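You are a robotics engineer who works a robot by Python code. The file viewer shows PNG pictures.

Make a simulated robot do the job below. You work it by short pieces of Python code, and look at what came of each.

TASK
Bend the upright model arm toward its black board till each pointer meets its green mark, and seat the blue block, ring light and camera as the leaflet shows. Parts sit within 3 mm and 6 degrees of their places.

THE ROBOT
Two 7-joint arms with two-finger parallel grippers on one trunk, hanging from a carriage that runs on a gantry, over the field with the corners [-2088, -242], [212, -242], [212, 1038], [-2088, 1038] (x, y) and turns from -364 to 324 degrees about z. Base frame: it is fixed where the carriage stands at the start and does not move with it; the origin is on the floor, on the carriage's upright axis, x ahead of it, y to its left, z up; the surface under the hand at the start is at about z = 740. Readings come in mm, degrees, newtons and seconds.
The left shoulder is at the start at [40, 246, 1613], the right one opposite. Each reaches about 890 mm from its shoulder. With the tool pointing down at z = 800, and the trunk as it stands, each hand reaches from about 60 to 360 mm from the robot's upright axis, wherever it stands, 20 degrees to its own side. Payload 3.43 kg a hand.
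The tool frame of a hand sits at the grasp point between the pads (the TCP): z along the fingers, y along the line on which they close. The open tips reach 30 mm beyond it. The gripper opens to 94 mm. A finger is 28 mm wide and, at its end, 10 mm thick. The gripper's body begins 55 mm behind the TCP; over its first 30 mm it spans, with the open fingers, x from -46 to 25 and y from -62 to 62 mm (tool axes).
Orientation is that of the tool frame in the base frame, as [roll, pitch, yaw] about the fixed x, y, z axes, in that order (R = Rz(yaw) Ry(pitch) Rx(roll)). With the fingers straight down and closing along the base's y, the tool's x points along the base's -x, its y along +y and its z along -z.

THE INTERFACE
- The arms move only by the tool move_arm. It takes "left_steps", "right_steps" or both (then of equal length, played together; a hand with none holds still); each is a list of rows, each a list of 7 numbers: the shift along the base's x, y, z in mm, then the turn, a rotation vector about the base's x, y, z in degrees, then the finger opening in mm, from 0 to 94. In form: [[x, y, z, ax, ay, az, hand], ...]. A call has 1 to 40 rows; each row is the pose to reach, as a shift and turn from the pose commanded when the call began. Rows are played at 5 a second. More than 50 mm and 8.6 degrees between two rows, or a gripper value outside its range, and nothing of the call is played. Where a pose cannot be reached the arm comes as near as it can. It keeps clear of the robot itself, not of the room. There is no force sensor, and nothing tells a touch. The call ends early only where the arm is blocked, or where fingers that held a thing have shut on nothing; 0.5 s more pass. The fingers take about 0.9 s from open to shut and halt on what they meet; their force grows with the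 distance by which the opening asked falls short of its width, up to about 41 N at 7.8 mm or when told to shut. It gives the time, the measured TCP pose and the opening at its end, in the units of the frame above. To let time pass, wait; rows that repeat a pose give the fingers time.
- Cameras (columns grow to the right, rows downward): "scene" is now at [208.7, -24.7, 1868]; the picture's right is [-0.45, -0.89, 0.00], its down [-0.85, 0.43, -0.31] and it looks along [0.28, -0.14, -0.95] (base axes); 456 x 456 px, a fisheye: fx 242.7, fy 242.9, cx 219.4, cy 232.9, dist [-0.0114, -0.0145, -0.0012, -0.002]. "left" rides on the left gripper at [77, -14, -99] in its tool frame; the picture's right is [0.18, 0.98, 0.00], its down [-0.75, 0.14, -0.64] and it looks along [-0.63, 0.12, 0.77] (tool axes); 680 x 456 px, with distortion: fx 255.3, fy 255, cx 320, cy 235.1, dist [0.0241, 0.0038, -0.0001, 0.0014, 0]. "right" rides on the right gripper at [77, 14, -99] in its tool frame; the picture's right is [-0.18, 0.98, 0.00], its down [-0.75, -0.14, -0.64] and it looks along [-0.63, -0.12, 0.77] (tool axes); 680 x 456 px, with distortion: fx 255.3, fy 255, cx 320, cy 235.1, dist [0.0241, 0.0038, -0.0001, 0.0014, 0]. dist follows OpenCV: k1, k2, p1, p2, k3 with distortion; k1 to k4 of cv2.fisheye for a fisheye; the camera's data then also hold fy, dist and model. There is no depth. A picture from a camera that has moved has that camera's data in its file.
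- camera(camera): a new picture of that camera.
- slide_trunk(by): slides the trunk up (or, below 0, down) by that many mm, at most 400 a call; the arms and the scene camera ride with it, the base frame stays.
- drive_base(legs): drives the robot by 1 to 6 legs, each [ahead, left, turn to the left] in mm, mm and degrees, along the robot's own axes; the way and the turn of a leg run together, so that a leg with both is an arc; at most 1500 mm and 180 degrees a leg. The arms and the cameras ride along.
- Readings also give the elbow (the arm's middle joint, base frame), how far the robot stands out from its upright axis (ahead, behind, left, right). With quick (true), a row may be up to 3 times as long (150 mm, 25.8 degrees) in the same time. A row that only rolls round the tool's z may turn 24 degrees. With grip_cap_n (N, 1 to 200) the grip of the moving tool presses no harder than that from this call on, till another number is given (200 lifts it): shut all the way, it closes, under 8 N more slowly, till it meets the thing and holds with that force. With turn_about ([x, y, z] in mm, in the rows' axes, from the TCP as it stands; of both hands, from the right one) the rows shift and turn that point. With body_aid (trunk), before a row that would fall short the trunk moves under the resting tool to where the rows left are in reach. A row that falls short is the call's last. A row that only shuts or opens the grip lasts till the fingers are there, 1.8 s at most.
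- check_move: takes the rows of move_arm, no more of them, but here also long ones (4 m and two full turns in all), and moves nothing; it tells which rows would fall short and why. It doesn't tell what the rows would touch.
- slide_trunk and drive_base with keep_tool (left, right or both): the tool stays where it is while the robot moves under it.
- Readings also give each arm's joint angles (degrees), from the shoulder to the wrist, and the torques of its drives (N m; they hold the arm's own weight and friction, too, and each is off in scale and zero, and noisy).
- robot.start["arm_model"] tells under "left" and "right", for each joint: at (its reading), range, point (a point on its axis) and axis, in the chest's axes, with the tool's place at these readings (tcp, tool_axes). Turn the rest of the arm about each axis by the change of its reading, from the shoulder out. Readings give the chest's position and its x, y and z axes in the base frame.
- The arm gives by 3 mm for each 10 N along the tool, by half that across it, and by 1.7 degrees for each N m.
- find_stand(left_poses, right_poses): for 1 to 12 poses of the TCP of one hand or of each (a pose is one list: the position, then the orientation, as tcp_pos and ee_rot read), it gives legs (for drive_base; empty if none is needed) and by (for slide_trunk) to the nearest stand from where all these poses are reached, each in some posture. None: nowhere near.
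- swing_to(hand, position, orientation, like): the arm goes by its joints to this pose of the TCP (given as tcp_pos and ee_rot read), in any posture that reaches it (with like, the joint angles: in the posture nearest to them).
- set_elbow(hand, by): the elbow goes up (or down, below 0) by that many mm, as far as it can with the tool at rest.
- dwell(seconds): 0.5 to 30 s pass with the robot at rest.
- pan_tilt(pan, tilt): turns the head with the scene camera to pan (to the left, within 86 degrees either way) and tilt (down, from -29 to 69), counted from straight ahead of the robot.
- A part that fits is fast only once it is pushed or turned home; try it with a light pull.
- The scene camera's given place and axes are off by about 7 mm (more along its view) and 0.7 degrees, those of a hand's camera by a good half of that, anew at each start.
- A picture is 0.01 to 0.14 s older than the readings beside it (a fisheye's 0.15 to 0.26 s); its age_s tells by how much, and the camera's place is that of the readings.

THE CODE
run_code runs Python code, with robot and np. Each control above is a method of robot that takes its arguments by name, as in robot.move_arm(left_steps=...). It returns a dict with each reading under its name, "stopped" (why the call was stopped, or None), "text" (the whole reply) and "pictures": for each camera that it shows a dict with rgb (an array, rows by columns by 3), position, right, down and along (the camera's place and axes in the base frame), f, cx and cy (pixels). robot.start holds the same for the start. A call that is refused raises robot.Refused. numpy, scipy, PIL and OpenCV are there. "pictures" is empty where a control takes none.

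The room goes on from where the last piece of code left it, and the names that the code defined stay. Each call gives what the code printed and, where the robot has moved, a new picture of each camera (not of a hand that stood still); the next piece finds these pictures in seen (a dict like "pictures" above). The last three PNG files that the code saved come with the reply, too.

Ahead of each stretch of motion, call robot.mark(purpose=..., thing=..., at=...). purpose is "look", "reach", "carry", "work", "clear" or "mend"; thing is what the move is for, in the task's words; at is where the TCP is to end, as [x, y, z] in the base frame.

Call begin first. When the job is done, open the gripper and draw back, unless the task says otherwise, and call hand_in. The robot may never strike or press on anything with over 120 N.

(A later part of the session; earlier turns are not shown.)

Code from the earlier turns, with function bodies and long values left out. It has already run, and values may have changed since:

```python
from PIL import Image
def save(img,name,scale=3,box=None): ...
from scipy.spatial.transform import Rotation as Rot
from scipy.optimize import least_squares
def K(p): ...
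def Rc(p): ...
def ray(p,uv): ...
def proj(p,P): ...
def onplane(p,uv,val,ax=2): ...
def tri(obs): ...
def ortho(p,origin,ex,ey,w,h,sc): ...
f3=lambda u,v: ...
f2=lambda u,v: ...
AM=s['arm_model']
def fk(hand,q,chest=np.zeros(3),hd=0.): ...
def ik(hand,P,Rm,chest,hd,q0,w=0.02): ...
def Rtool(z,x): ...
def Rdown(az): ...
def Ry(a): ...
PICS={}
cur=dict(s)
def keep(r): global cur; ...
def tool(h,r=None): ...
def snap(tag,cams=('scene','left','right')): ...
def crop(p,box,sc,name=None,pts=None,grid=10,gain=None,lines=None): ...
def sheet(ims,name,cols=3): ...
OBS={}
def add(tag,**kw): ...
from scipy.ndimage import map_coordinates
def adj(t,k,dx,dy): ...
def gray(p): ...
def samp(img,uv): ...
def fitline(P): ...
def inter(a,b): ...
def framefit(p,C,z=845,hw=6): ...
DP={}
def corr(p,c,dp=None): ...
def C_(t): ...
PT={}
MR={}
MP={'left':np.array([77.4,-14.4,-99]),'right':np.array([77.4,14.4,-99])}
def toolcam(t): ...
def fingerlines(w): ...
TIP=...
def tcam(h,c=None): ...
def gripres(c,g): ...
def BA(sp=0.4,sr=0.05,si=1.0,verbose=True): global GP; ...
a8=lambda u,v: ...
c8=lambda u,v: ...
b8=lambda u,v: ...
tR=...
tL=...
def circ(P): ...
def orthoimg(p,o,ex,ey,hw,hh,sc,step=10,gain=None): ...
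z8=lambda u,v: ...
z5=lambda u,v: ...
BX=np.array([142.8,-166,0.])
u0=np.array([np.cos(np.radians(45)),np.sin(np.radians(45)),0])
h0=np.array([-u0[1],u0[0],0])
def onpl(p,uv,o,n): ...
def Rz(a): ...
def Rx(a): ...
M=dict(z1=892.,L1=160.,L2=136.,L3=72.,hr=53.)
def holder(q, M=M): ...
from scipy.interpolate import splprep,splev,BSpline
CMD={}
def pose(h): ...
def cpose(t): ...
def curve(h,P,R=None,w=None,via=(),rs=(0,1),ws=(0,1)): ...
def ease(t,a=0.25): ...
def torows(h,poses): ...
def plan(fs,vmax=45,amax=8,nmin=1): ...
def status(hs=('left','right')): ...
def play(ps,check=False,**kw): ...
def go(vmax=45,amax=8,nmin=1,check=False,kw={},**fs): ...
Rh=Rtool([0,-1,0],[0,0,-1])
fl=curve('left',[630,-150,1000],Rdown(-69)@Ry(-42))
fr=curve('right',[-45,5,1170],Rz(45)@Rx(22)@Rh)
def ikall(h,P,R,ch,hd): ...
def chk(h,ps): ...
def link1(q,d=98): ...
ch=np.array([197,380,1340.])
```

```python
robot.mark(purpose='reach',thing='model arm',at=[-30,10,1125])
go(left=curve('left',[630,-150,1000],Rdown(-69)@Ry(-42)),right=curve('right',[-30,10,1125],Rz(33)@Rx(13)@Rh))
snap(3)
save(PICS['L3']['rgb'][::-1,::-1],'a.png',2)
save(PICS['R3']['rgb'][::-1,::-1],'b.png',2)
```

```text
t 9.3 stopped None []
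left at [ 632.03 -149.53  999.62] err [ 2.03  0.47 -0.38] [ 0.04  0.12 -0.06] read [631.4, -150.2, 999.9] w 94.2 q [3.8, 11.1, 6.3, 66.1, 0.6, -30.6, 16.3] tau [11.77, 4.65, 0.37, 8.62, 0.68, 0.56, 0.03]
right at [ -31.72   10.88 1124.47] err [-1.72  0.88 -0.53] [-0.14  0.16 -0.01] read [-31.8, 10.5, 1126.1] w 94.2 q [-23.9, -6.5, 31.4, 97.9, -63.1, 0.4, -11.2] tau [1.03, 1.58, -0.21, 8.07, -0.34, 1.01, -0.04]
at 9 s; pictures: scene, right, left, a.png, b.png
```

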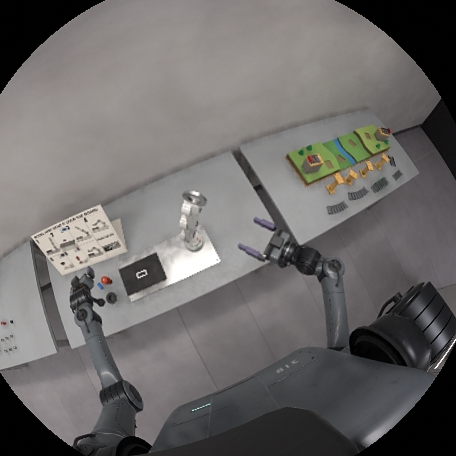

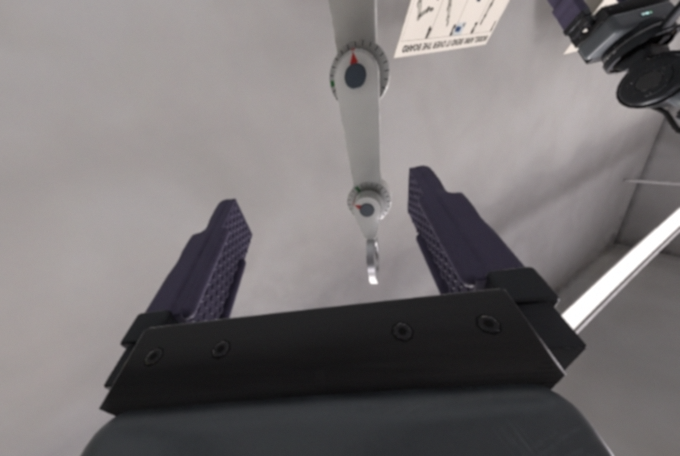

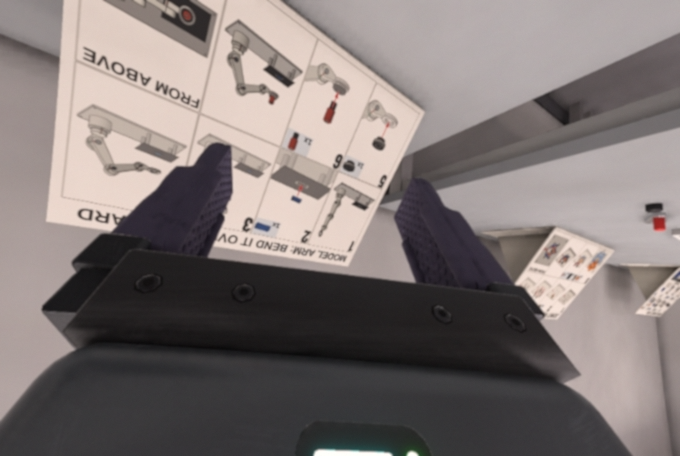

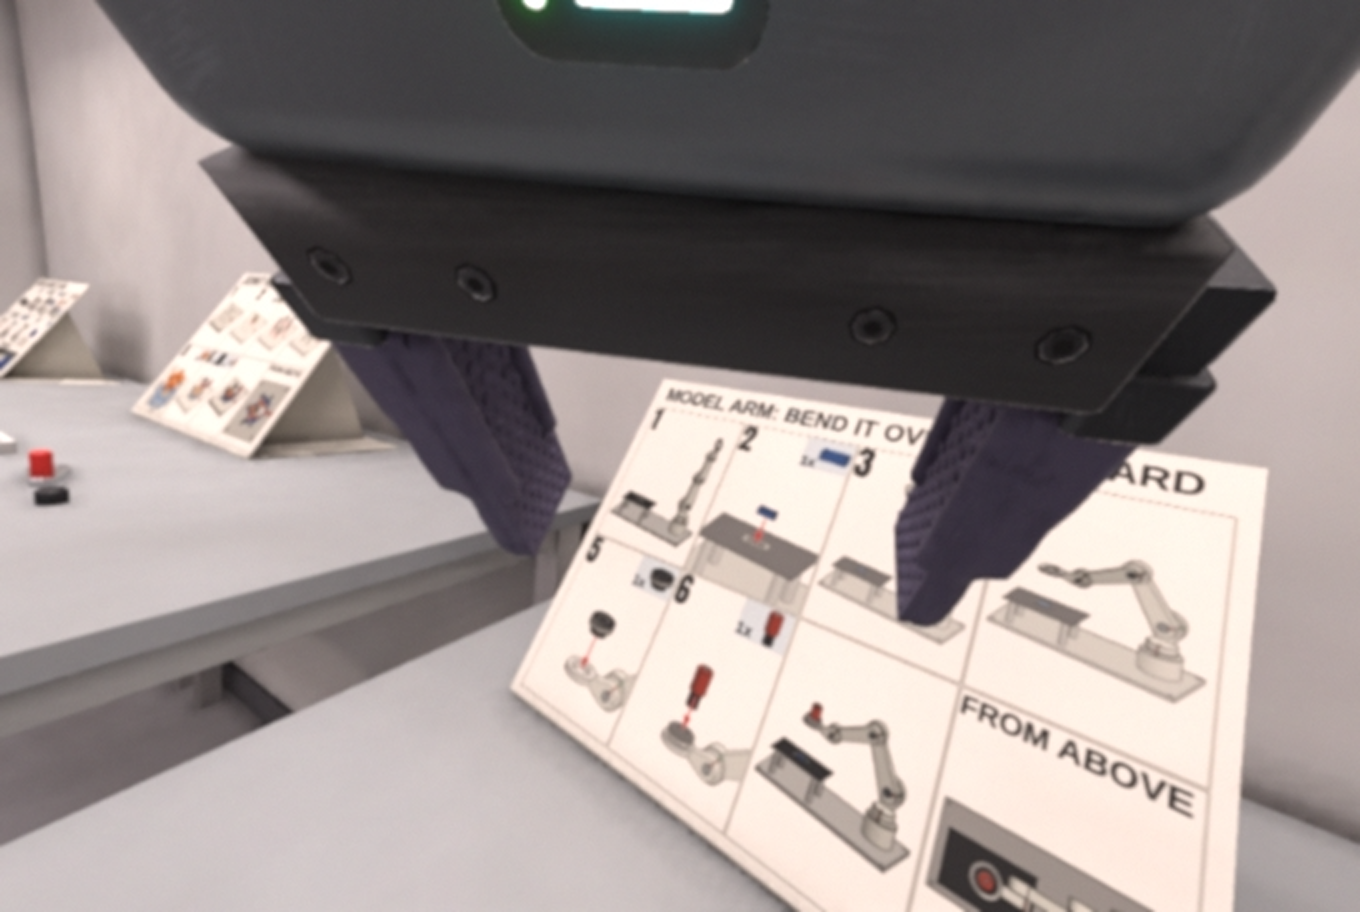

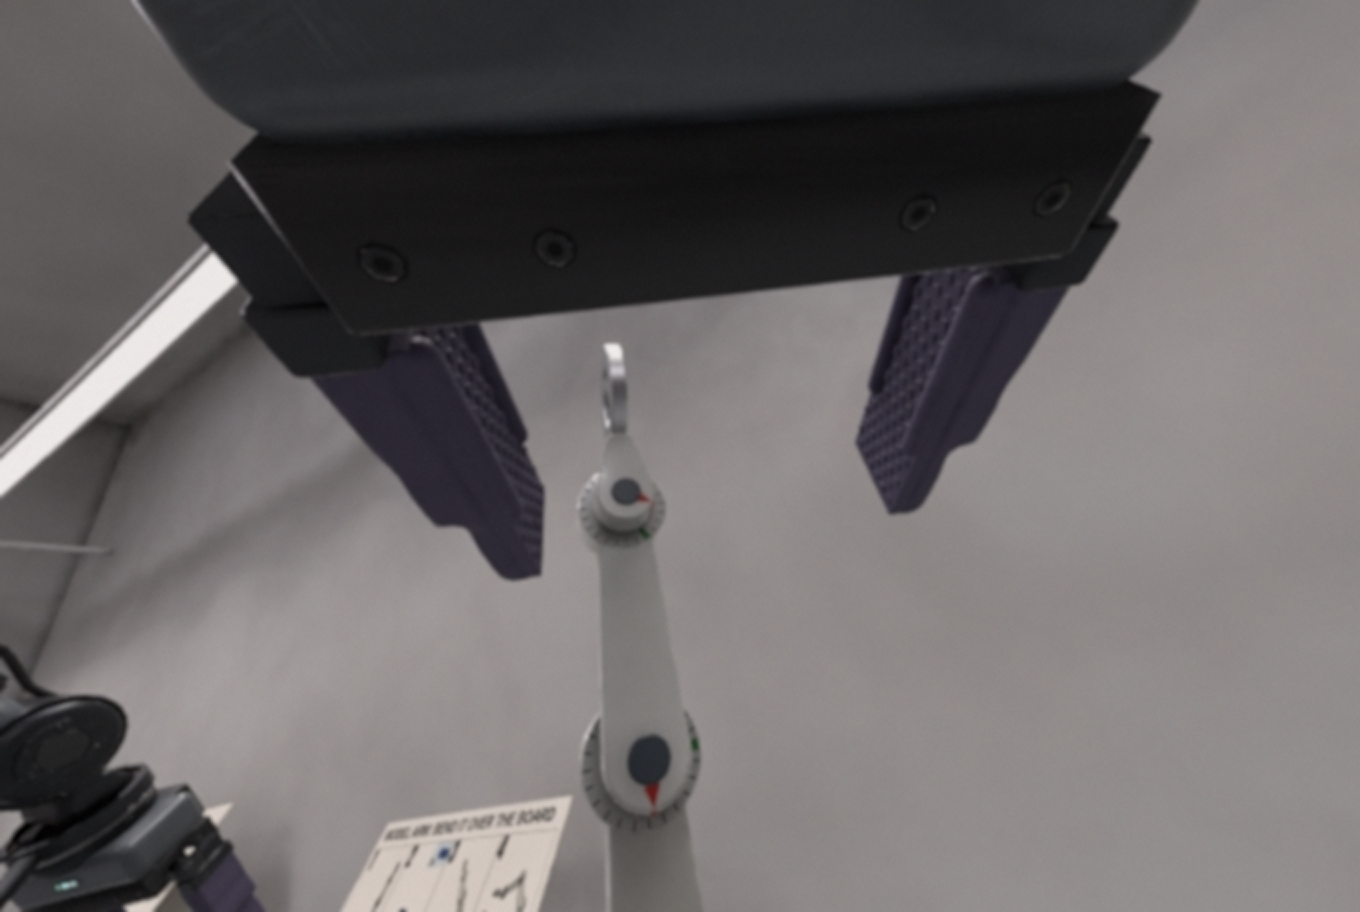

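```python
add('L3',LB=(424.5,111),LT=(348.3,266),LU=(45.3,221.3));add('L2',LB=(531.5,244.5));add('R3',LT=(486,44),LU=(393.3,57.5));add('R0',LU=f2(411,400),LB=f2(702,553));add('R1',LT=(641,398))
for k in('LB','LT','LU'): X,e=tri([(C_(t),uv) for (t,kk),uv in OBS.items() if kk==k]);PT[k]=X;print(k,X,e)
ex=PT['LU']-PT['LT'];ey=PT['LB']-PT['LT'];print(np.linalg.norm(ex),np.linalg.norm(ey));ex/=np.linalg.norm(ex);ey/=np.linalg.norm(ey)
Image.fromarray(ortho(C_('L3'),PT['LT'],ex,ey,425,305,3.4)).save('a.png')
sheet([orthoimg(C_('R3'),BX+h0*h+[0,0,z],-u0,[0,0,-1],42,42,5.5,gain=(20,190)) for h,z in((39,1052),(13,1052),(64,1188),(40,1188),(90,1262))]+[crop(PICS['R3'],(345,230,400,290),7.7)],'b.png',3)
```

```text
LB [ 888.71 -314.97  747.09] [[1.2, 1.0], [-0.7, 0.4], [0.2, -0.8]]
LT [ 876.92 -467.21 1004.66] [[0.3, -0.6], [-0.3, 1.0], [-0.6, -0.7]]
LU [ 454.42 -425.34 1004.84] [[1.5, -1.5], [0.1, 1.2], [0.0, -1.2]]
424.5606259780992 299.42895314085774
at 9 s; pictures: a.png, b.png
```

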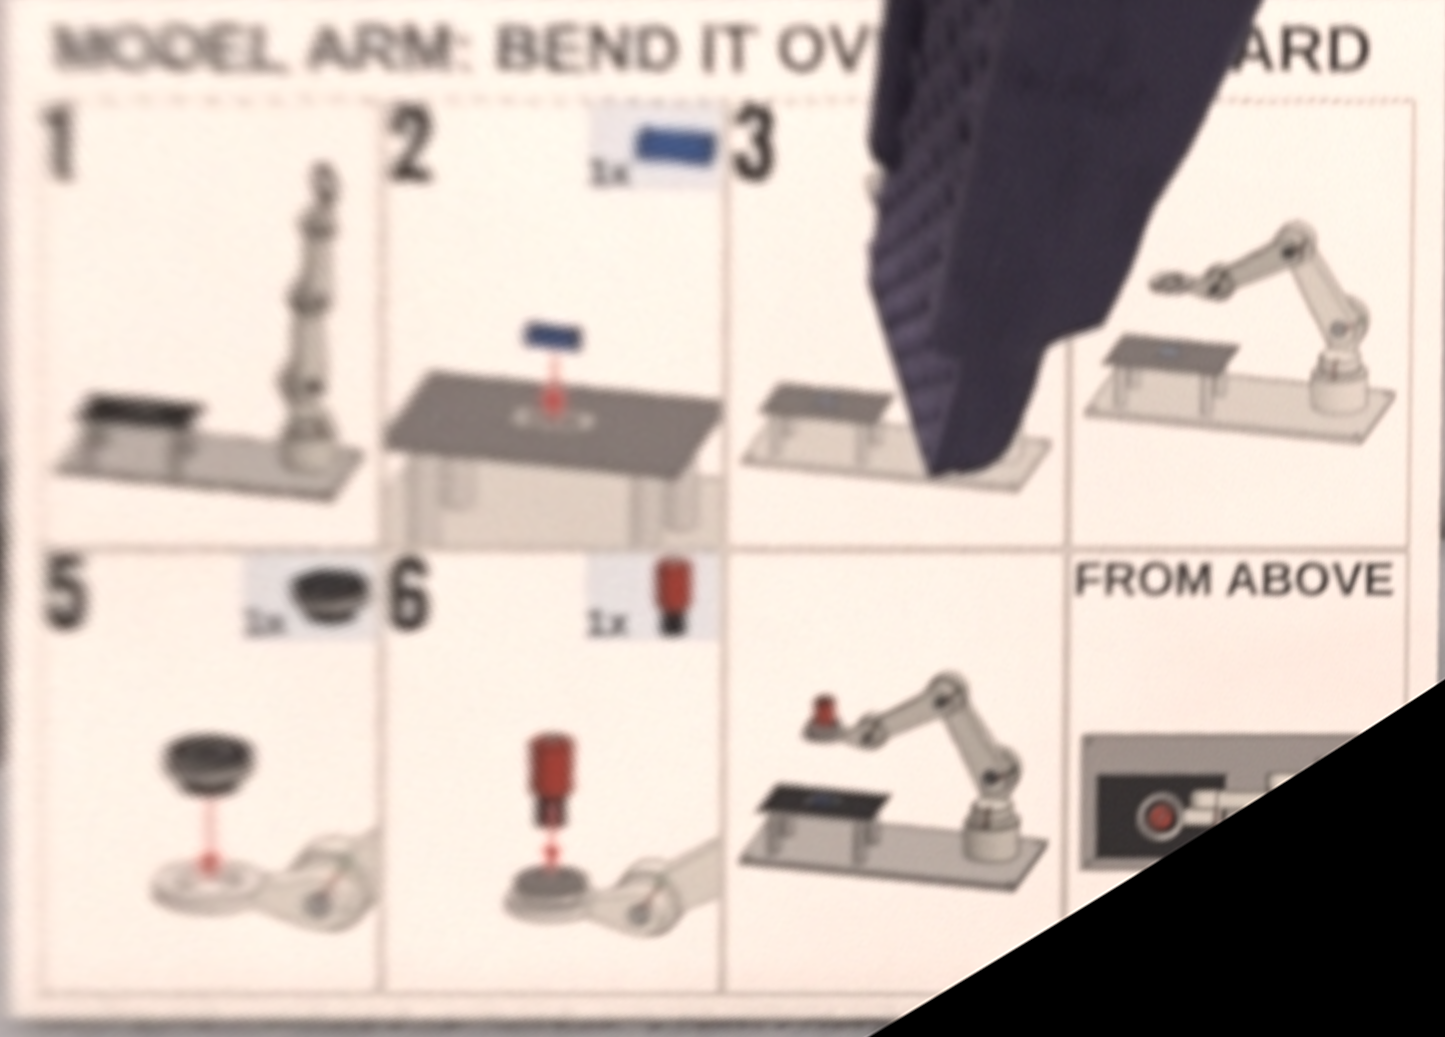

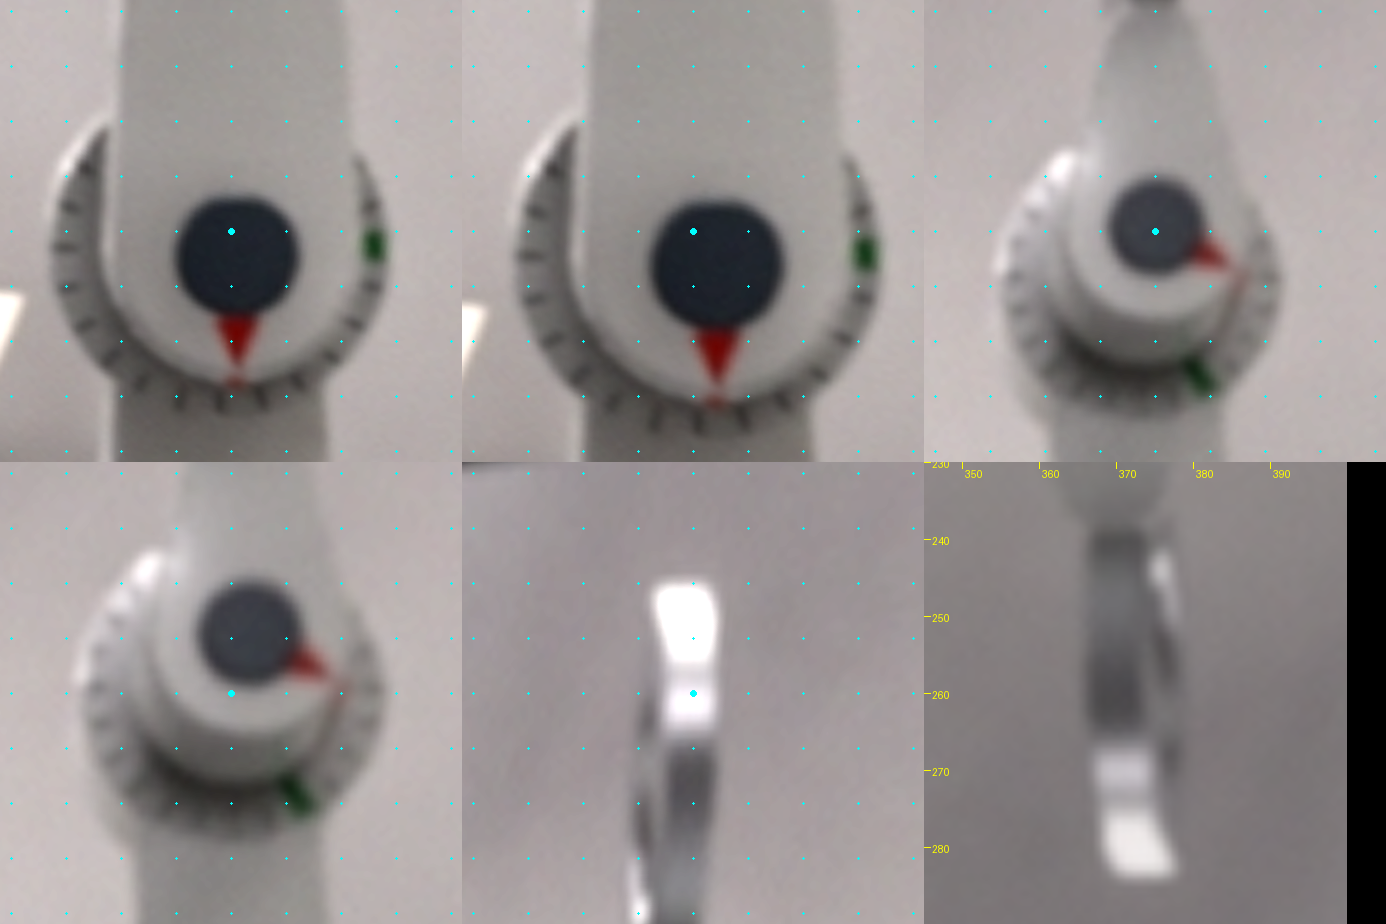

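```python
P0,R0r,_=CMD['right'];up=np.array([0,0,270.])
def seqR(d=98,tilt=0):
    o=[]
    P,R=link1((45,0),d);o.append((P+h0*90,R@Rx(tilt)@Rh,94))
    for q in[(45,0),(34,0),(22,0),(11,0),(0,0),(0,10),(0,20),(0,30)]:
        P,R=link1(q,d);o.append((P,R@Rx(tilt)@Rh,94))
    return o
print(chk('right',[(P0+[0,0,140],R0r,94)]))
print(chk('right',[(P0+[0,0,140],R0r,94)]+[(p+up,R,w) for p,R,w in seqR()]))
print(chk('right',[(p+up,R,w) for p,R,w in seqR()]))
print(chk('right',[(p+up,R,w) for p,R,w in seqR(tilt=15)]))
```

```text
every row is in reach
every row is in reach
every row is in reach
every row is in reach
at 9 s; pictures: scene
```

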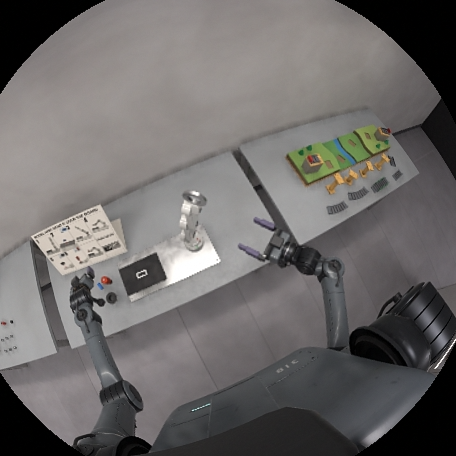

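```python
robot.mark(purpose='reach',thing='blue block',at=[664,-164,885])
r=keep(robot.slide_trunk(by=-140,keep_tool='both'));print(r['stopped'],r['chest position'])
r=keep(robot.slide_trunk(by=-130,keep_tool='left'));print(r['text'])
CMD['right'][0]=CMD['right'][0]+[0,0,-130];status()
if np.linalg.norm(pose('left')[0]-CMD['left'][0])<8:
    go(left=curve('left',[664,-164,885],Rdown(-69),30))
    snap(4)
    save(PICS['L4']['rgb'],'a.png',2)
```

```text
None [196.6, 381.3, 1473.4]
time_s: 14.5
left_tcp_pos: [631.3, -150.3, 999.8]
left_ee_rot: [180.0, 41.8, 111.0]
left_grip_width: 94.2
left_joint angles: [4.1, 7.5, 19.5, 110.2, -15.6, -74.0, 18.9]
left_joint torques: [11.0, 5.27, 0.16, 8.75, 0.6, 0.74, 0.09]
left_elbow: [498.5, 290.9, 1012.0]
right_tcp_pos: [-31.4, 9.5, 996.3]
right_ee_rot: [-179.4, 76.9, 123.5]
right_grip_width: 94.2
right_joint angles: [-26.6, -8.4, 34.9, 126.0, -68.5, -8.7, 12.1]
right_joint torques: [1.02, 2.01, -0.16, 7.78, 0.37, 0.97, -0.05]
right_elbow: [-20.8, 464.9, 1029.2]
trunk travel left (down, up): [-496.0, 285.0]
robot x, y, heading: [198.3, 379.1, -88.9]
stands out: [586.0, 166.0, 491.0, 435.0]
chest position: [196.1, 381.4, 1342.3]
chest axes: [[0.0158, -0.9999, 0.0], [0.9999, 0.0158, 0.0], [0.0, 0.0, 1.0]]
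head pan, tilt: [-26.8, 71.7]
left at [ 631.93 -149.62  999.64] err [ 1.93  0.38 -0.36] [ 0.08  0.12 -0.06] read [631.3, -150.3, 999.8] w 94.2 q [4.1, 7.5, 19.5, 110.2, -15.6, -74.0, 18.9] tau [11.0, 5.27, 0.16, 8.75, 0.6, 0.74, 0.09]
right at [-30.82  10.5  994.39] err [-0.82  0.5  -0.61] [-0.07  0.09 -0.03] read [-31.4, 9.5, 996.3] w 94.2 q [-26.6, -8.4, 34.9, 126.0, -68.5, -8.7, 12.1] tau [1.02, 2.01, -0.16, 7.78, 0.37, 0.97, -0.05]
t 16.6 stopped None []
left at [ 667.14 -163.72  885.58] err [3.14 0.28 0.58] [-0.41  0.14 -0.17] read [667.7, -165.4, 883.3] w 30.0 q [28.0, 11.0, 24.5, 66.5, -18.5, -96.5, 11.6] tau [17.79, 5.62, -1.23, 9.26, 0.14, -0.07, 0.05]
at 17 s; pictures: scene, right, left, a.png
```

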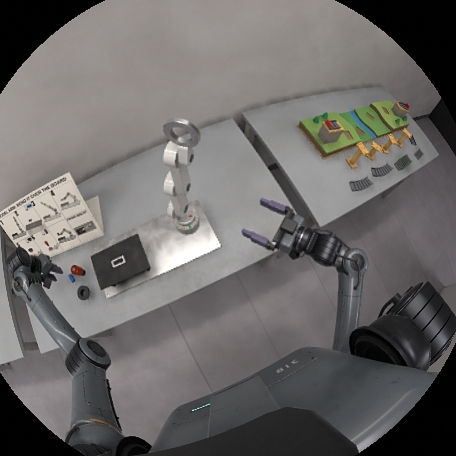

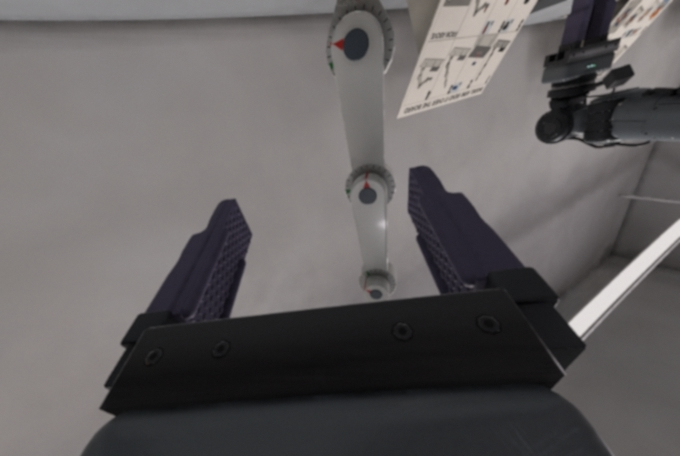

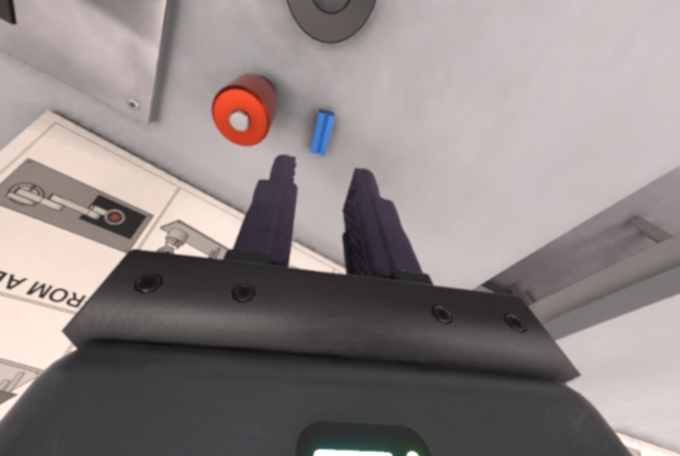

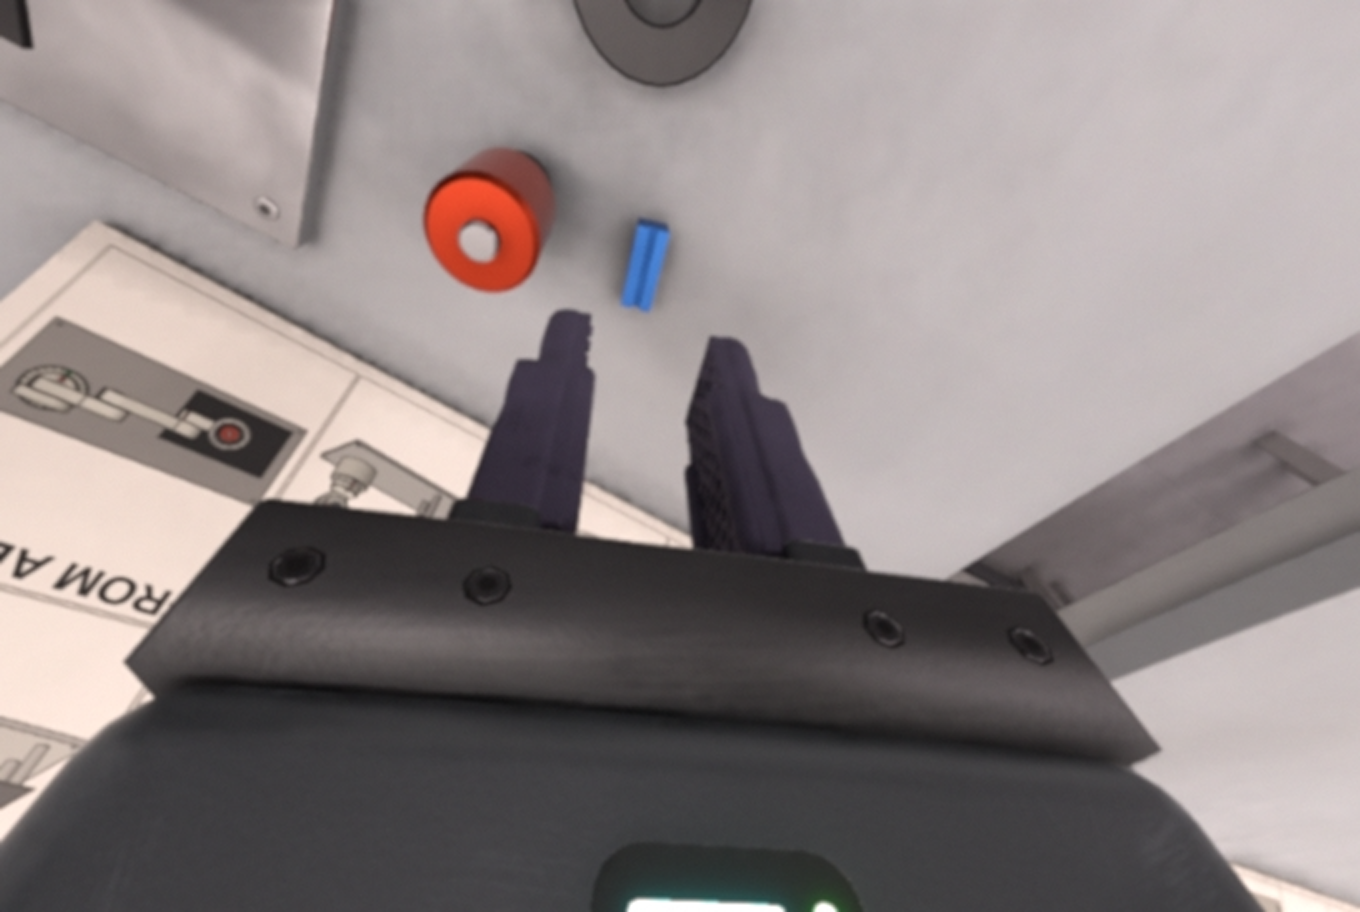

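```python
crop(PICS['L4'],(260,100,390,235),9,'a.png')
sheet([crop(PICS['L4'],(200,65,290,155),7),crop(PICS['L4'],(90,60,180,150),7),crop(PICS['L4'],(0,70,90,160),7),crop(PICS['L4'],(0,0,90,90),7)],'b.png',2)
sheet([crop(PICS['R4'],(320,0,400,85),7,gain=(20,190)),crop(PICS['R4'],(335,150,415,235),7,gain=(20,190)),crop(PICS['R4'],(335,240,415,325),7,gain=(20,190)),crop(PICS['R4'],(390,70,490,130),6)],'c.png',2)
```

```text
at 17 s; pictures: a.png, b.png, c.png
```

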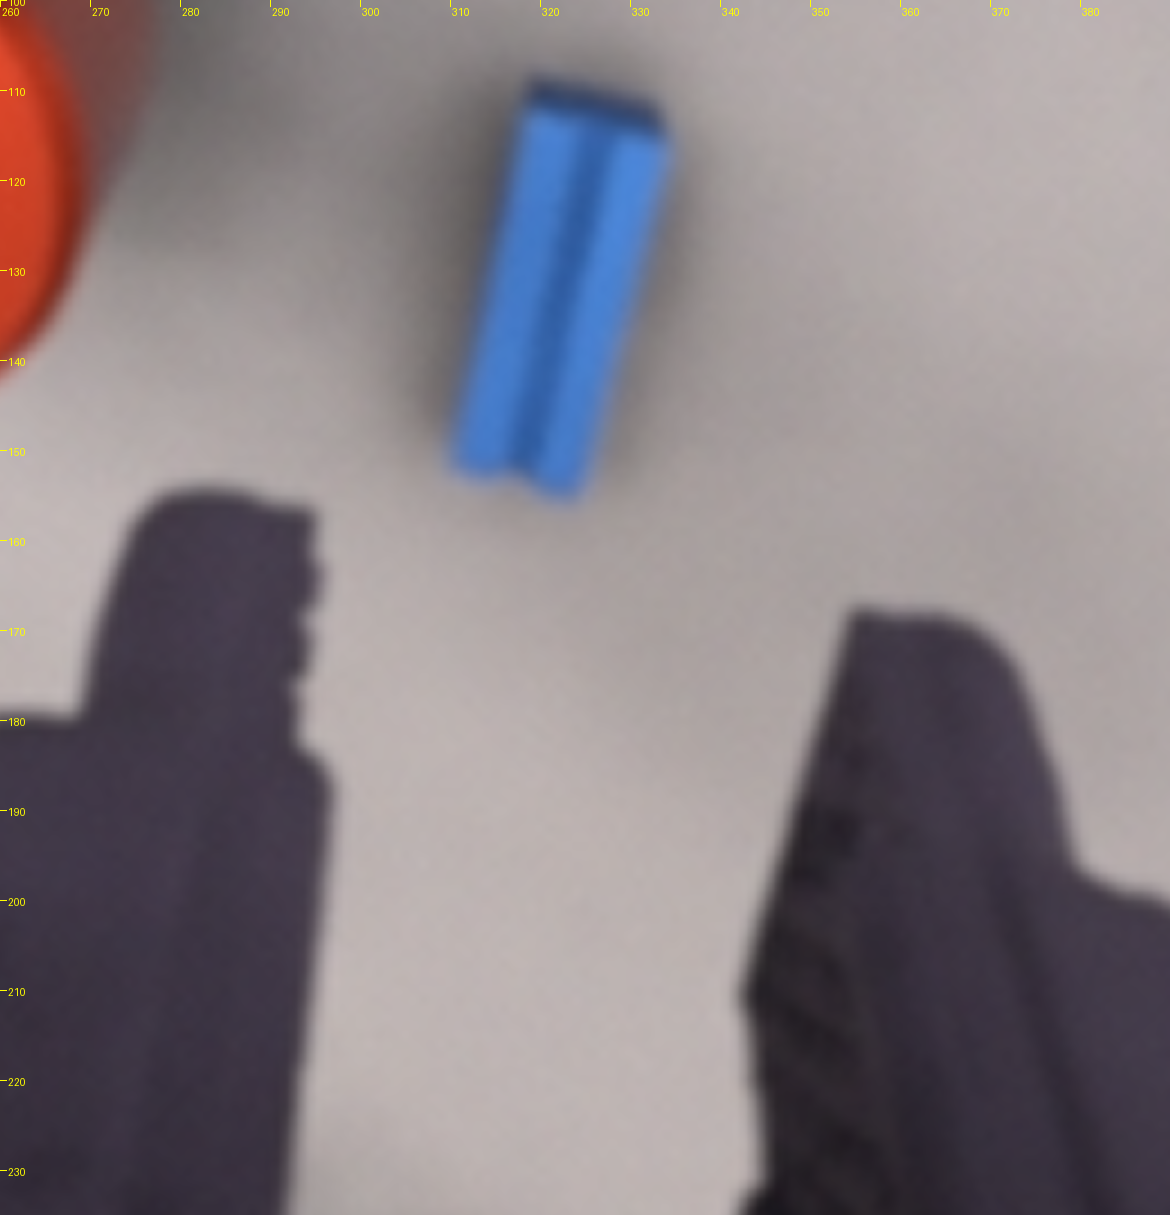

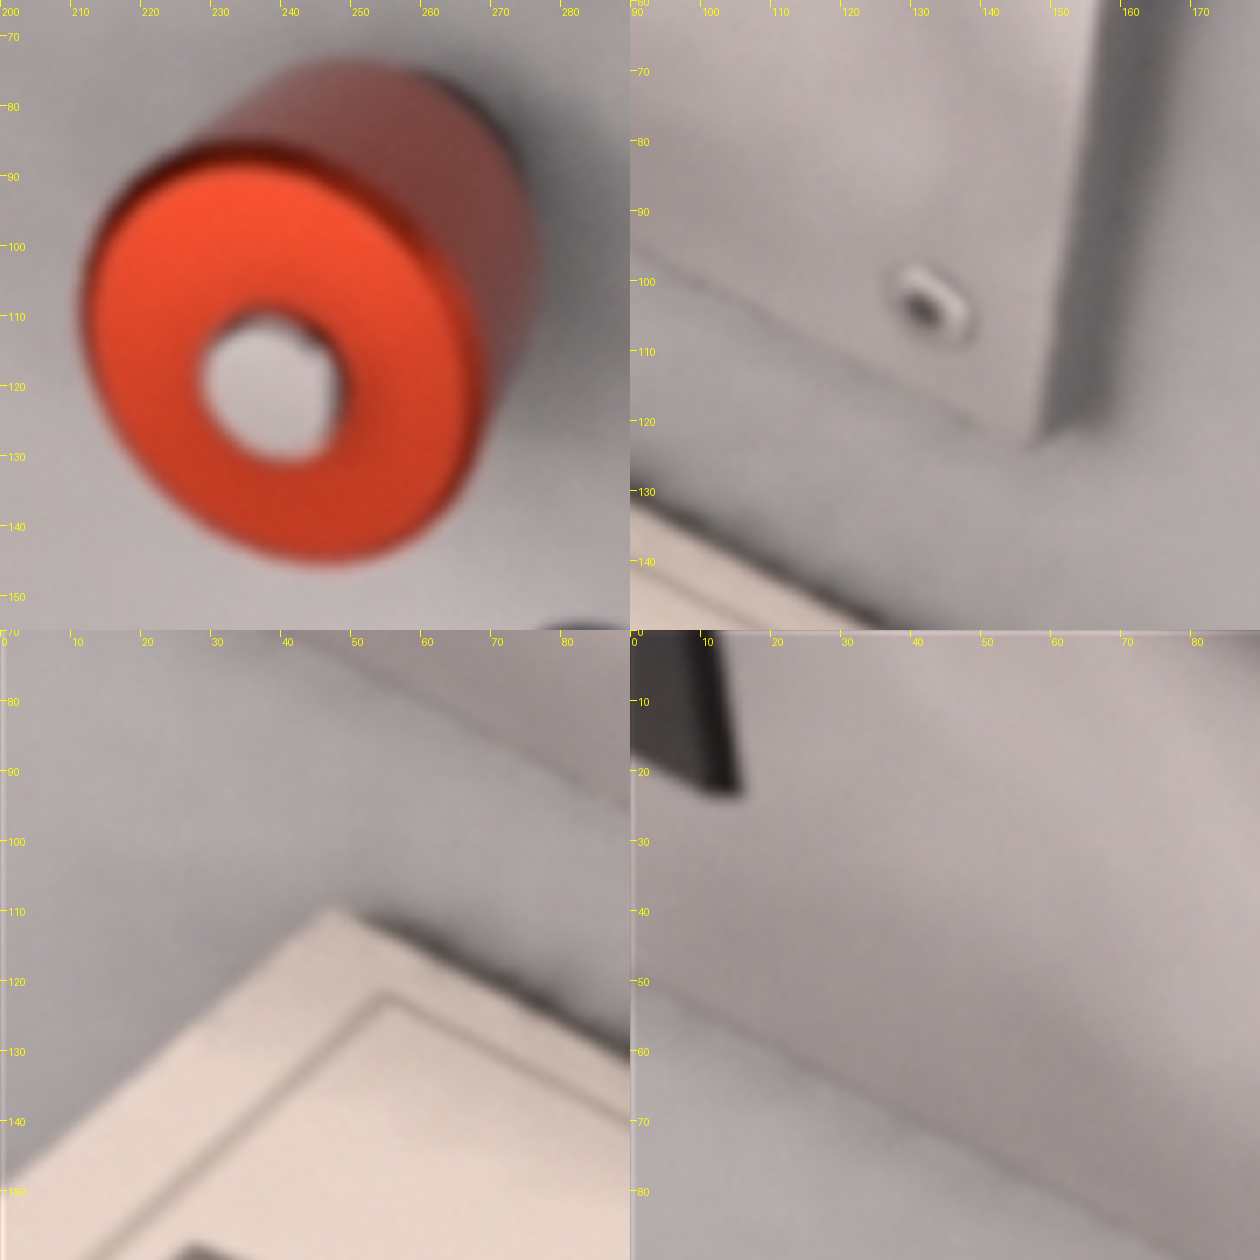

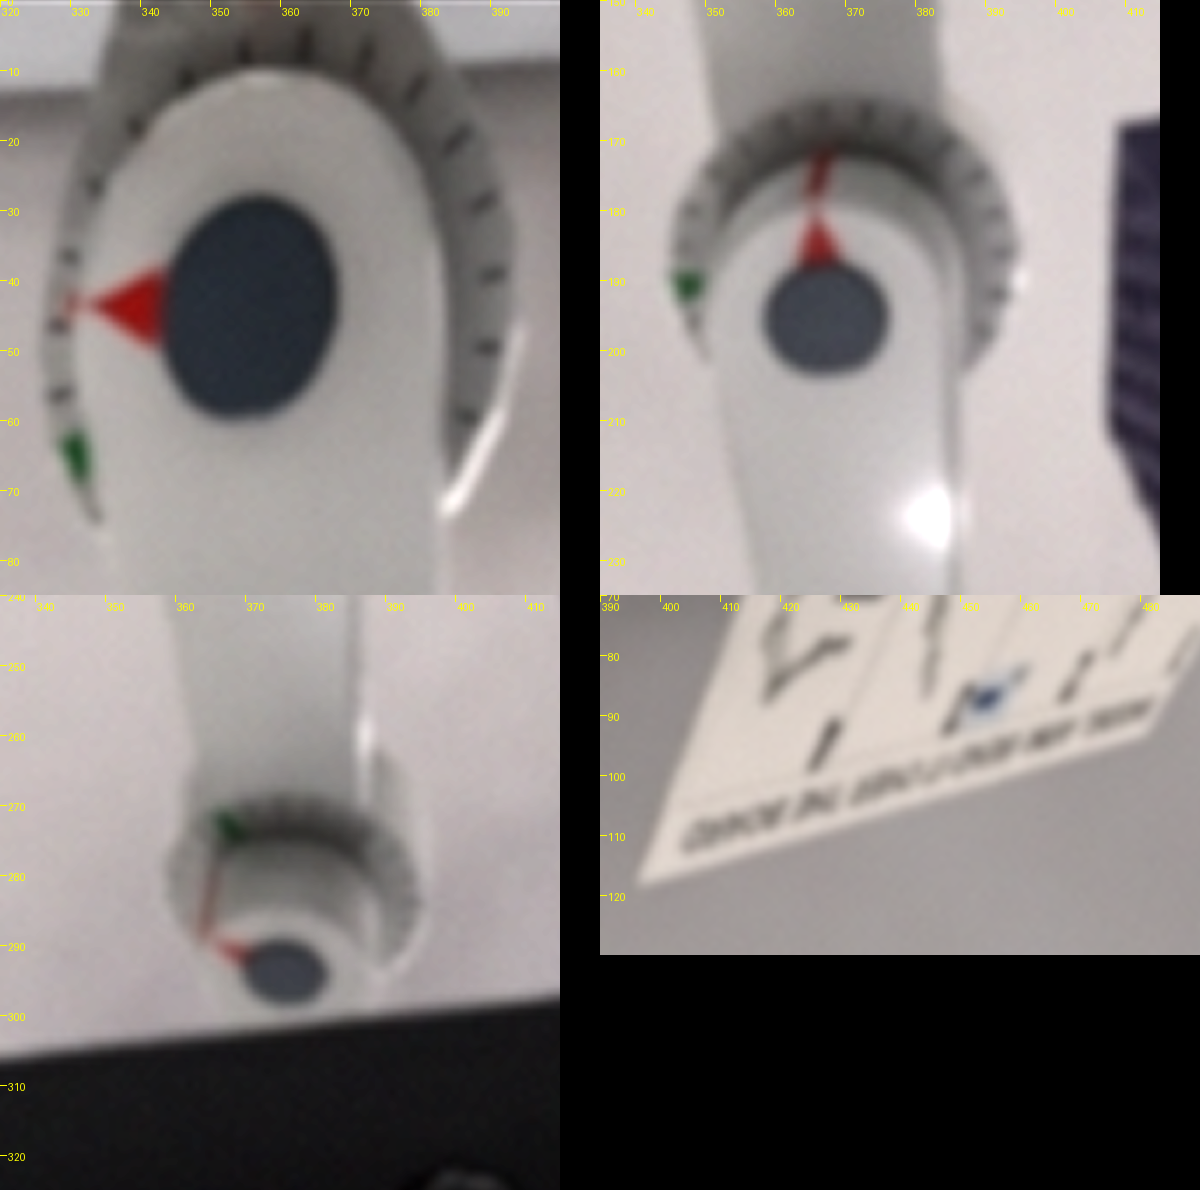

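```python
def edgecircle(p,c,ex,ey,r,chan=None,sign=1,win=2.5,angs=None,fixr=False,its=3,ret=False):
    g=gray(p) if chan is None else p['rgb'].astype(float)@np.array(chan,float)
    c=np.array(c,float);ex=np.array(ex,float);ey=np.array(ey,float)
    angs=np.radians(np.arange(0,360,6) if angs is None else angs)
    for it in range(its):
        Q=[];W=[]
        for a in angs:
            d=np.cos(a)*ex+np.sin(a)*ey;o=r+np.linspace(-win,win,41);uv=proj(p,c+o[:,None]*d)
            if uv.min()<1 or uv[:,0].max()>g.shape[1]-2: continue
            v=map_coordinates(g,[uv[:,1],uv[:,0]],order=1);dv=np.convolve(np.gradient(v),np.ones(5)/5,'same');dv=np.abs(dv) if sign==0 else dv*sign
            if dv.max()<=0: continue
            w=np.clip(dv-.5*dv.max(),0,None);rr=(w@o)/w.sum();Q.append([rr*np.cos(a),rr*np.sin(a)])
        Q=np.array(Q)
        f=lambda x:np.linalg.norm(Q-x[:2],axis=1)-(r if fixr else x[2])
        s_=least_squares(f,[0,0,r],loss='soft_l1',f_scale=.2);X=c+Q[:,:1]*ex+Q[:,1:]*ey
        c=c+s_.x[0]*ex+s_.x[1]*ey;r=r if fixr else s_.x[2]
    return (c,r,np.median(np.abs(s_.fun)))+((proj(p,X),) if ret else ())
Z=np.array([0,0,1.])
for t,k,uv,h,r in[('R2','Gs',a8(662,558),12,13.5),('R4','Gs',(355.8,44),12,13.5),('R2','Ge',b8(600,385),39,11),('R3','Ge',(355,75),39,11),('R4','Ge',(367.3,195.4),39,11),('R3','Gw',(366.5,210),64,8.7),('R4','Gw',(375.7,293.8),64,8.7)]:
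    p=C_(t);c,r,e=edgecircle(p,onpl(p,uv,BX+h0*h,h0),u0,Z,r,chan=(1,0,0));OBS[(t,k)]=proj(p,c);print(t,k,c,r,e)
add('L4',CT=(200+269/7,65+390/7),P2=(90+408/7,60+449/7),D2=(90+293/7,60+311/7),LA=(331/7,70+273/7),B2=(82/7,171/7))
add('R4',LU=(390+36/6,70+292/6),LT=(390+547/6,70+140/6))
TIP.append(('left',30.0,[(295.3,156.3),(np.nan,np.nan),(354.3,167),(342.1,210)]))
for k in tR:
    if k not in tL: OBS.pop(('R2',f'K{k}'),None)
BA(sp=0.6,sr=0.07)
n9=lambda u,v:(260+u/9,100+v/9)
blk=[n9(524,108),n9(676,138),n9(578,503),n9(446,472)]
for z in(752,756,760): X=onplane(C_('L4'),blk,z);print(z,X.mean(0),np.linalg.norm(X-np.roll(X,1,0),axis=1),np.degrees(np.arctan2(*((X[2]+X[3]-X[0]-X[1])[1::-1]))))
```

```text
R2 Gs [ 134.45 -157.38  891.51] 13.551683489985653 0.06326752786186507
R4 Gs [ 134.24 -157.59  887.43] 13.727385801409543 0.05684589564931297
R2 Ge [ 115.64 -138.01 1050.79] 11.363246617448123 0.06841734560132995
R3 Ge [ 114.47 -139.18 1047.41] 11.185555682692485 0.07801592262183554
R4 Ge [ 115.02 -138.63 1048.79] 11.32731860860996 0.12040845310702597
R3 Gw [  97.36 -120.93 1188.7 ] 8.858819249638135 0.06289515578313853
R4 Gw [  97.31 -120.98 1189.54] 8.705446457432354 0.07927179402558515
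chi2 75.66336076043248 dof 160
grip [ 13.58  29.46   0.68  24.5  -64.43  21.42  38.99] [0.15 1.11 0.24 0.63 0.99 0.27 0.48]
left [-1.61  5.07  7.63 -0.2   0.47  0.25  0.69 -0.06 -0.08] +- [0.25 0.71 0.85 0.15 0.1  0.06 0.67 0.5  0.67]
right [-1.32 -4.77  2.27 -0.13 -0.17  0.21  0.15 -0.48 -0.17] +- [0.24 0.72 0.87 0.14 0.1  0.06 0.67 0.49 0.66]
scene [ 0.69  0.51  0.06 -0.06  0.08 -0.1   0.09  0.05 -0.07] +- [4.32 4.08 3.79 0.28 0.28 0.17 0.79 0.92 0.92]
gripres [ 0.02 -0.25  0.03  0.14 -0.16  0.02  0.11  0.07 -0.58 -0.02  0.36  1.2  -0.02 -0.06 -1.03  0.12 -0.05  0.45  0.    0.    0.53  0.07  0.08 -1.04 -0.14  0.14
  0.1  -0.27  0.35  0.49 -0.24 -0.32 -0.34 -0.38  0.01 -0.15 -0.07  0.36  0.04 -0.5   0.08 -0.27  0.45 -0.05 -0.44  0.14 -0.1 ]
L0 [ 0.23 -0.04  0.02  0.   -0.03  0.02] rms 0.26 []
L1 [-0.48  0.01 -0.12  0.    0.05 -0.  ] rms 0.24 [('LA', [-0.9, -0.3])]
L2 [ 0.72 -0.23  0.11 -0.03 -0.05  0.01] rms 0.17 []
L3 [ 0.22  0.13 -0.16  0.02 -0.02  0.02] rms 0.35 []
L4 [-0.27  0.29 -0.14  0.02  0.01 -0.01] rms 0.12 []
R0 [-0.43 -0.07 -0.13 -0.01  0.04  0.03] rms 0.21 []
R1 [-0.41 -0.21 -0.17 -0.05  0.04 -0.  ] rms 0.36 [('P2', [-0.2, 1.0])]
R2 [-0.24 -0.45  0.12 -0.01 -0.06 -0.03] rms 0.11 []
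R3 [ 0.49  0.32  0.32 -0.02 -0.05  0.03] rms 0.24 []
R4 [ 0.14  0.14  0.13 -0.02  0.02 -0.  ] rms 0.17 []
S0 [ 0.14 -0.04  0.04 -0.01 -0.04 -0.01] rms 0.27 []
S1 [-0.08  0.14 -0.02  0.04  0.02 -0.  ] rms 0.09 []
S2 [-0.01 -0.   -0.03  0.    0.    0.01] rms 0.33 []
B1 [518.92 -48.36 831.15] [0.69 0.53 1.38]
B2 [ 518.28 -179.48  831.75] [0.61 0.52 1.14]
P1 [543.72 -33.05 748.46] [1.43 0.71 2.94]
D1 [529.8  -44.53 755.91] [1.7  0.96 3.71]
LA [ 469.39 -275.53  745.44] [0.73 0.73 1.33]
P2 [ 542.4  -240.4   751.49] [0.69 0.7  1.38]
D2 [ 530.   -230.32  753.21] [0.68 0.67 1.35]
LC [ 449.69 -465.26  746.49] [1.82 3.14 5.81]
B3 [ 319.71 -179.92  829.37] [0.6  0.56 1.23]
B4 [319.28 -48.28 832.15] [0.59 0.56 3.51]
T3 [-261.23 -586.2   739.28] [3.11 3.61 5.02]
D4 [ 80.08 -44.46 752.47] [0.69 0.7  1.76]
G0 [ 142.78 -127.53  809.58] [0.57 0.61 1.31]
A0 [ 126.74 -151.07  838.99] [0.65 0.73 1.44]
P4 [ 67.58 -32.68 750.79] [1.38 0.9  4.05]
F1 [ 440.65 -103.98  835.33] [0.55 0.49 1.26]
F2 [ 440.69 -124.24  835.44] [0.55 0.49 1.27]
F3 [ 397.14 -124.32  835.35] [0.52 0.49 1.26]
F4 [ 397.31 -104.12  835.58] [0.52 0.48 1.26]
CT [ 612.68 -171.41  815.67] [0.62 0.67 1.54]
RC [628.46 -87.44 763.51] [1.38 0.76 2.14]
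K-4 [ 178.87 -146.05  809.63] [0.71 0.74 1.52]
K-3 [ 172.39 -137.29  810.14] [0.7  0.72 1.51]
K-2 [ 163.83 -130.75  809.72] [0.69 0.71 1.51]
K-1 [ 154.03 -126.62  809.26] [0.68 0.71 1.51]
K1 [ 132.26 -126.74  809.28] [0.67 0.72 1.53]
K2 [ 121.96 -130.83  809.33] [0.67 0.74 1.54]
K3 [ 113.33 -137.24  809.2 ] [0.68 0.76 1.56]
K4 [ 106.41 -145.94  809.5 ] [0.69 0.78 1.58]
K5 [ 101.67 -155.54  810.19] [0.7  0.81 1.59]
LB [ 885.95 -314.52  747.12] [3.93 2.45 3.31]
LT [ 876.02 -467.07 1003.67] [2.94 2.11 1.65]
LU [ 455.18 -424.99 1004.77] [0.79 1.04 1.27]
Gs [ 134.77 -158.75  888.15] [1.05 0.99 0.88]
Ge [ 115.03 -138.89 1048.59] [0.83 0.77 0.78]
Gw [  98.59 -122.11 1189.32] [1.44 1.78 1.58]
752 [ 672.61 -170.47  752.  ] [35.4  14.39 36.22 13.95] -72.05382453691861
756 [ 671.86 -169.31  756.  ] [34.78 14.14 35.59 13.71] -72.05382453691857
760 [ 671.1  -168.15  760.  ] [34.17 13.89 34.96 13.47] -72.05382453691844
at 17 s; pictures: none, as the robot has not moved
```

```python
def boxlines(c,R,L,W,H):
    c=np.array(c,float);k=np.array([[1,1],[1,-1],[-1,-1],[-1,1],[1,1]])*[L/2,W/2]
    top=np.c_[k,np.zeros(5)]@R.T+c;bot=np.c_[k,-H*np.ones(5)]@R.T+c
    return [top,bot]+[np.array([top[i],bot[i]]) for i in range(4)]
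def around(p,X,hw,sc,**kw):
    u,v=np.round(proj(p,X)).astype(int);return crop(p,(u-hw,v-hw,u+hw,v+hw),sc,**kw)
X=onplane(C_('L4'),blk,754);bc=X.mean(0);Ls=boxlines(bc,Rz(-72),35.5,14,10)
sheet([around(C_('L4'),bc,28,8,lines=Ls)]+[around(C_(t),bc,14,16,lines=Ls) for t in('L2','L0','L1','R0','R1')],'a.png',3)
q=tcam('left')
print('finger outline',onplane(q,[n9(165,492),n9(85,715),(258,180),(235,247),(226,252)],12,0))
print(onplane(q,[n9(316,510),n9(300,740),n9(333,780),n9(290,1200)],14,0))
c,r,e=edgecircle(C_('L4'),[612.7,-171.4,811],[1,0,0],[0,1,0],17,chan=(1,-1,0),sign=-1);print(c,r,e)
print(Rdown(-72).T@(c-bc))
```

```text
finger outline [[ 12.   -24.41  31.79]
 [ 12.   -25.19   4.84]
 [ 12.   -29.75   2.77]
 [ 12.   -29.31 -39.28]
 [ 12.   -31.27 -41.81]]
[[ 14.   -15.74  28.4 ]
 [ 14.   -14.79   2.22]
 [ 14.   -13.02  -1.01]
 [ 14.   -12.76 -31.62]]
[ 613.15 -171.38  811.  ] 16.873603461477952 0.2055295816968652
[ 16.84 -56.66 -57.  ]
at 17 s; pictures: a.png
```

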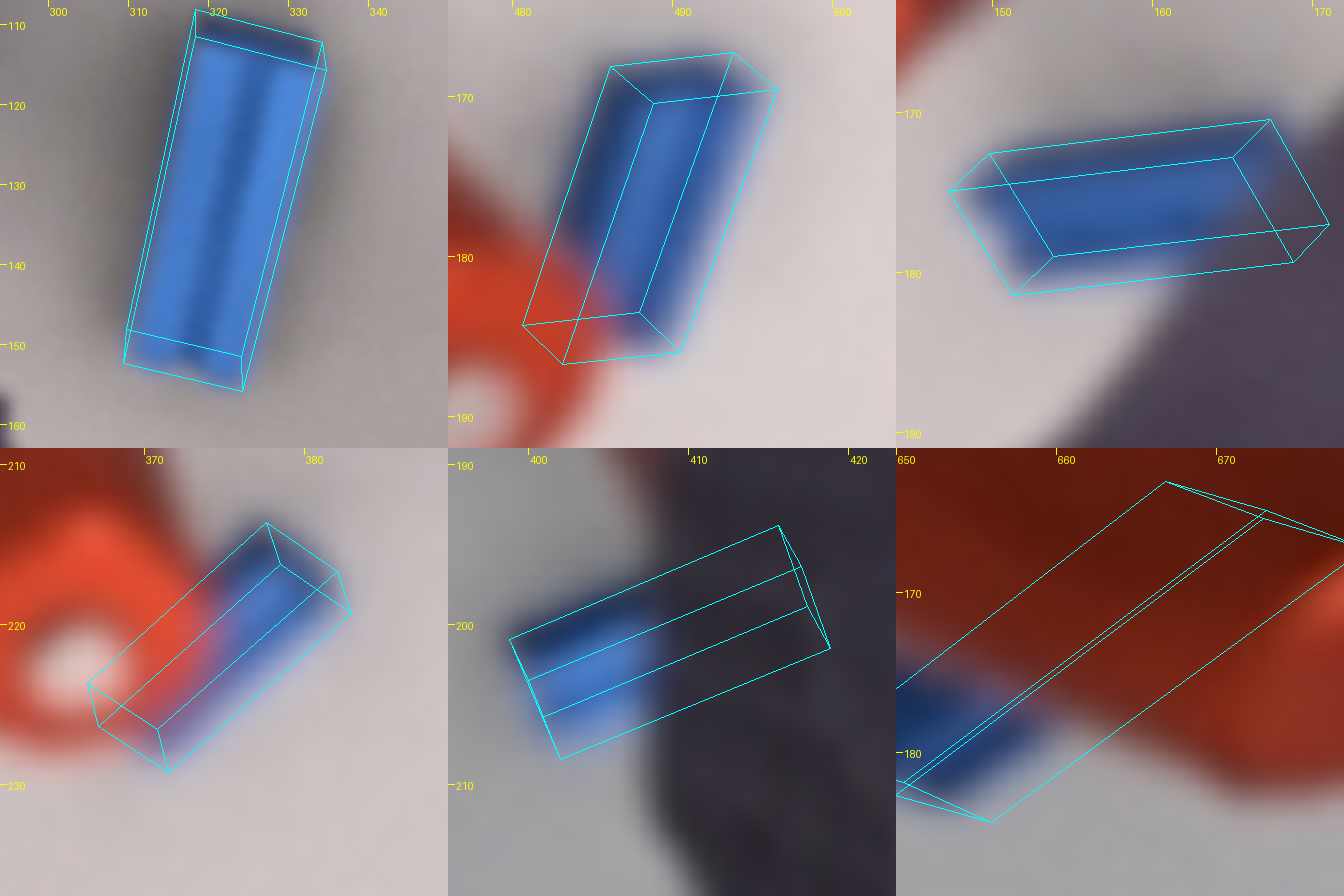

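```python
def sync(h):
    P,R=pose(h);CMD[h][0]=P;CMD[h][1]=R
sync('left')
bc=onplane(C_('L4'),blk,752.5).mean(0)-DP['L4'][:3];print(bc)
robot.mark(purpose='reach',thing='blue block',at=[float(bc[0]),float(bc[1]),777])
go(left=curve('left',[bc[0],bc[1],795],Rdown(-72),30,via=[[bc[0],bc[1],850]],rs=(0,.5)),vmax=30)
snap(5,['left'])
crop(C_('L5'),(250,110,410,240),8,'a.png',lines=boxlines(bc,Rz(-72),34.5,13.3,10))
```

```text
[ 672.79 -170.62  752.64]
t 18.1 stopped None []
left at [ 672.07 -169.38  794.36] err [-0.71  1.24 -0.64] [0.34 0.05 0.28] read [672.3, -168.1, 793.9] w 30.0 q [31.6, 15.3, 18.0, 44.6, -15.6, -79.1, 9.5] tau [18.93, 6.8, -0.68, 8.7, 0.3, 0.04, 0.03]
at 18 s; pictures: scene, left, a.png
```

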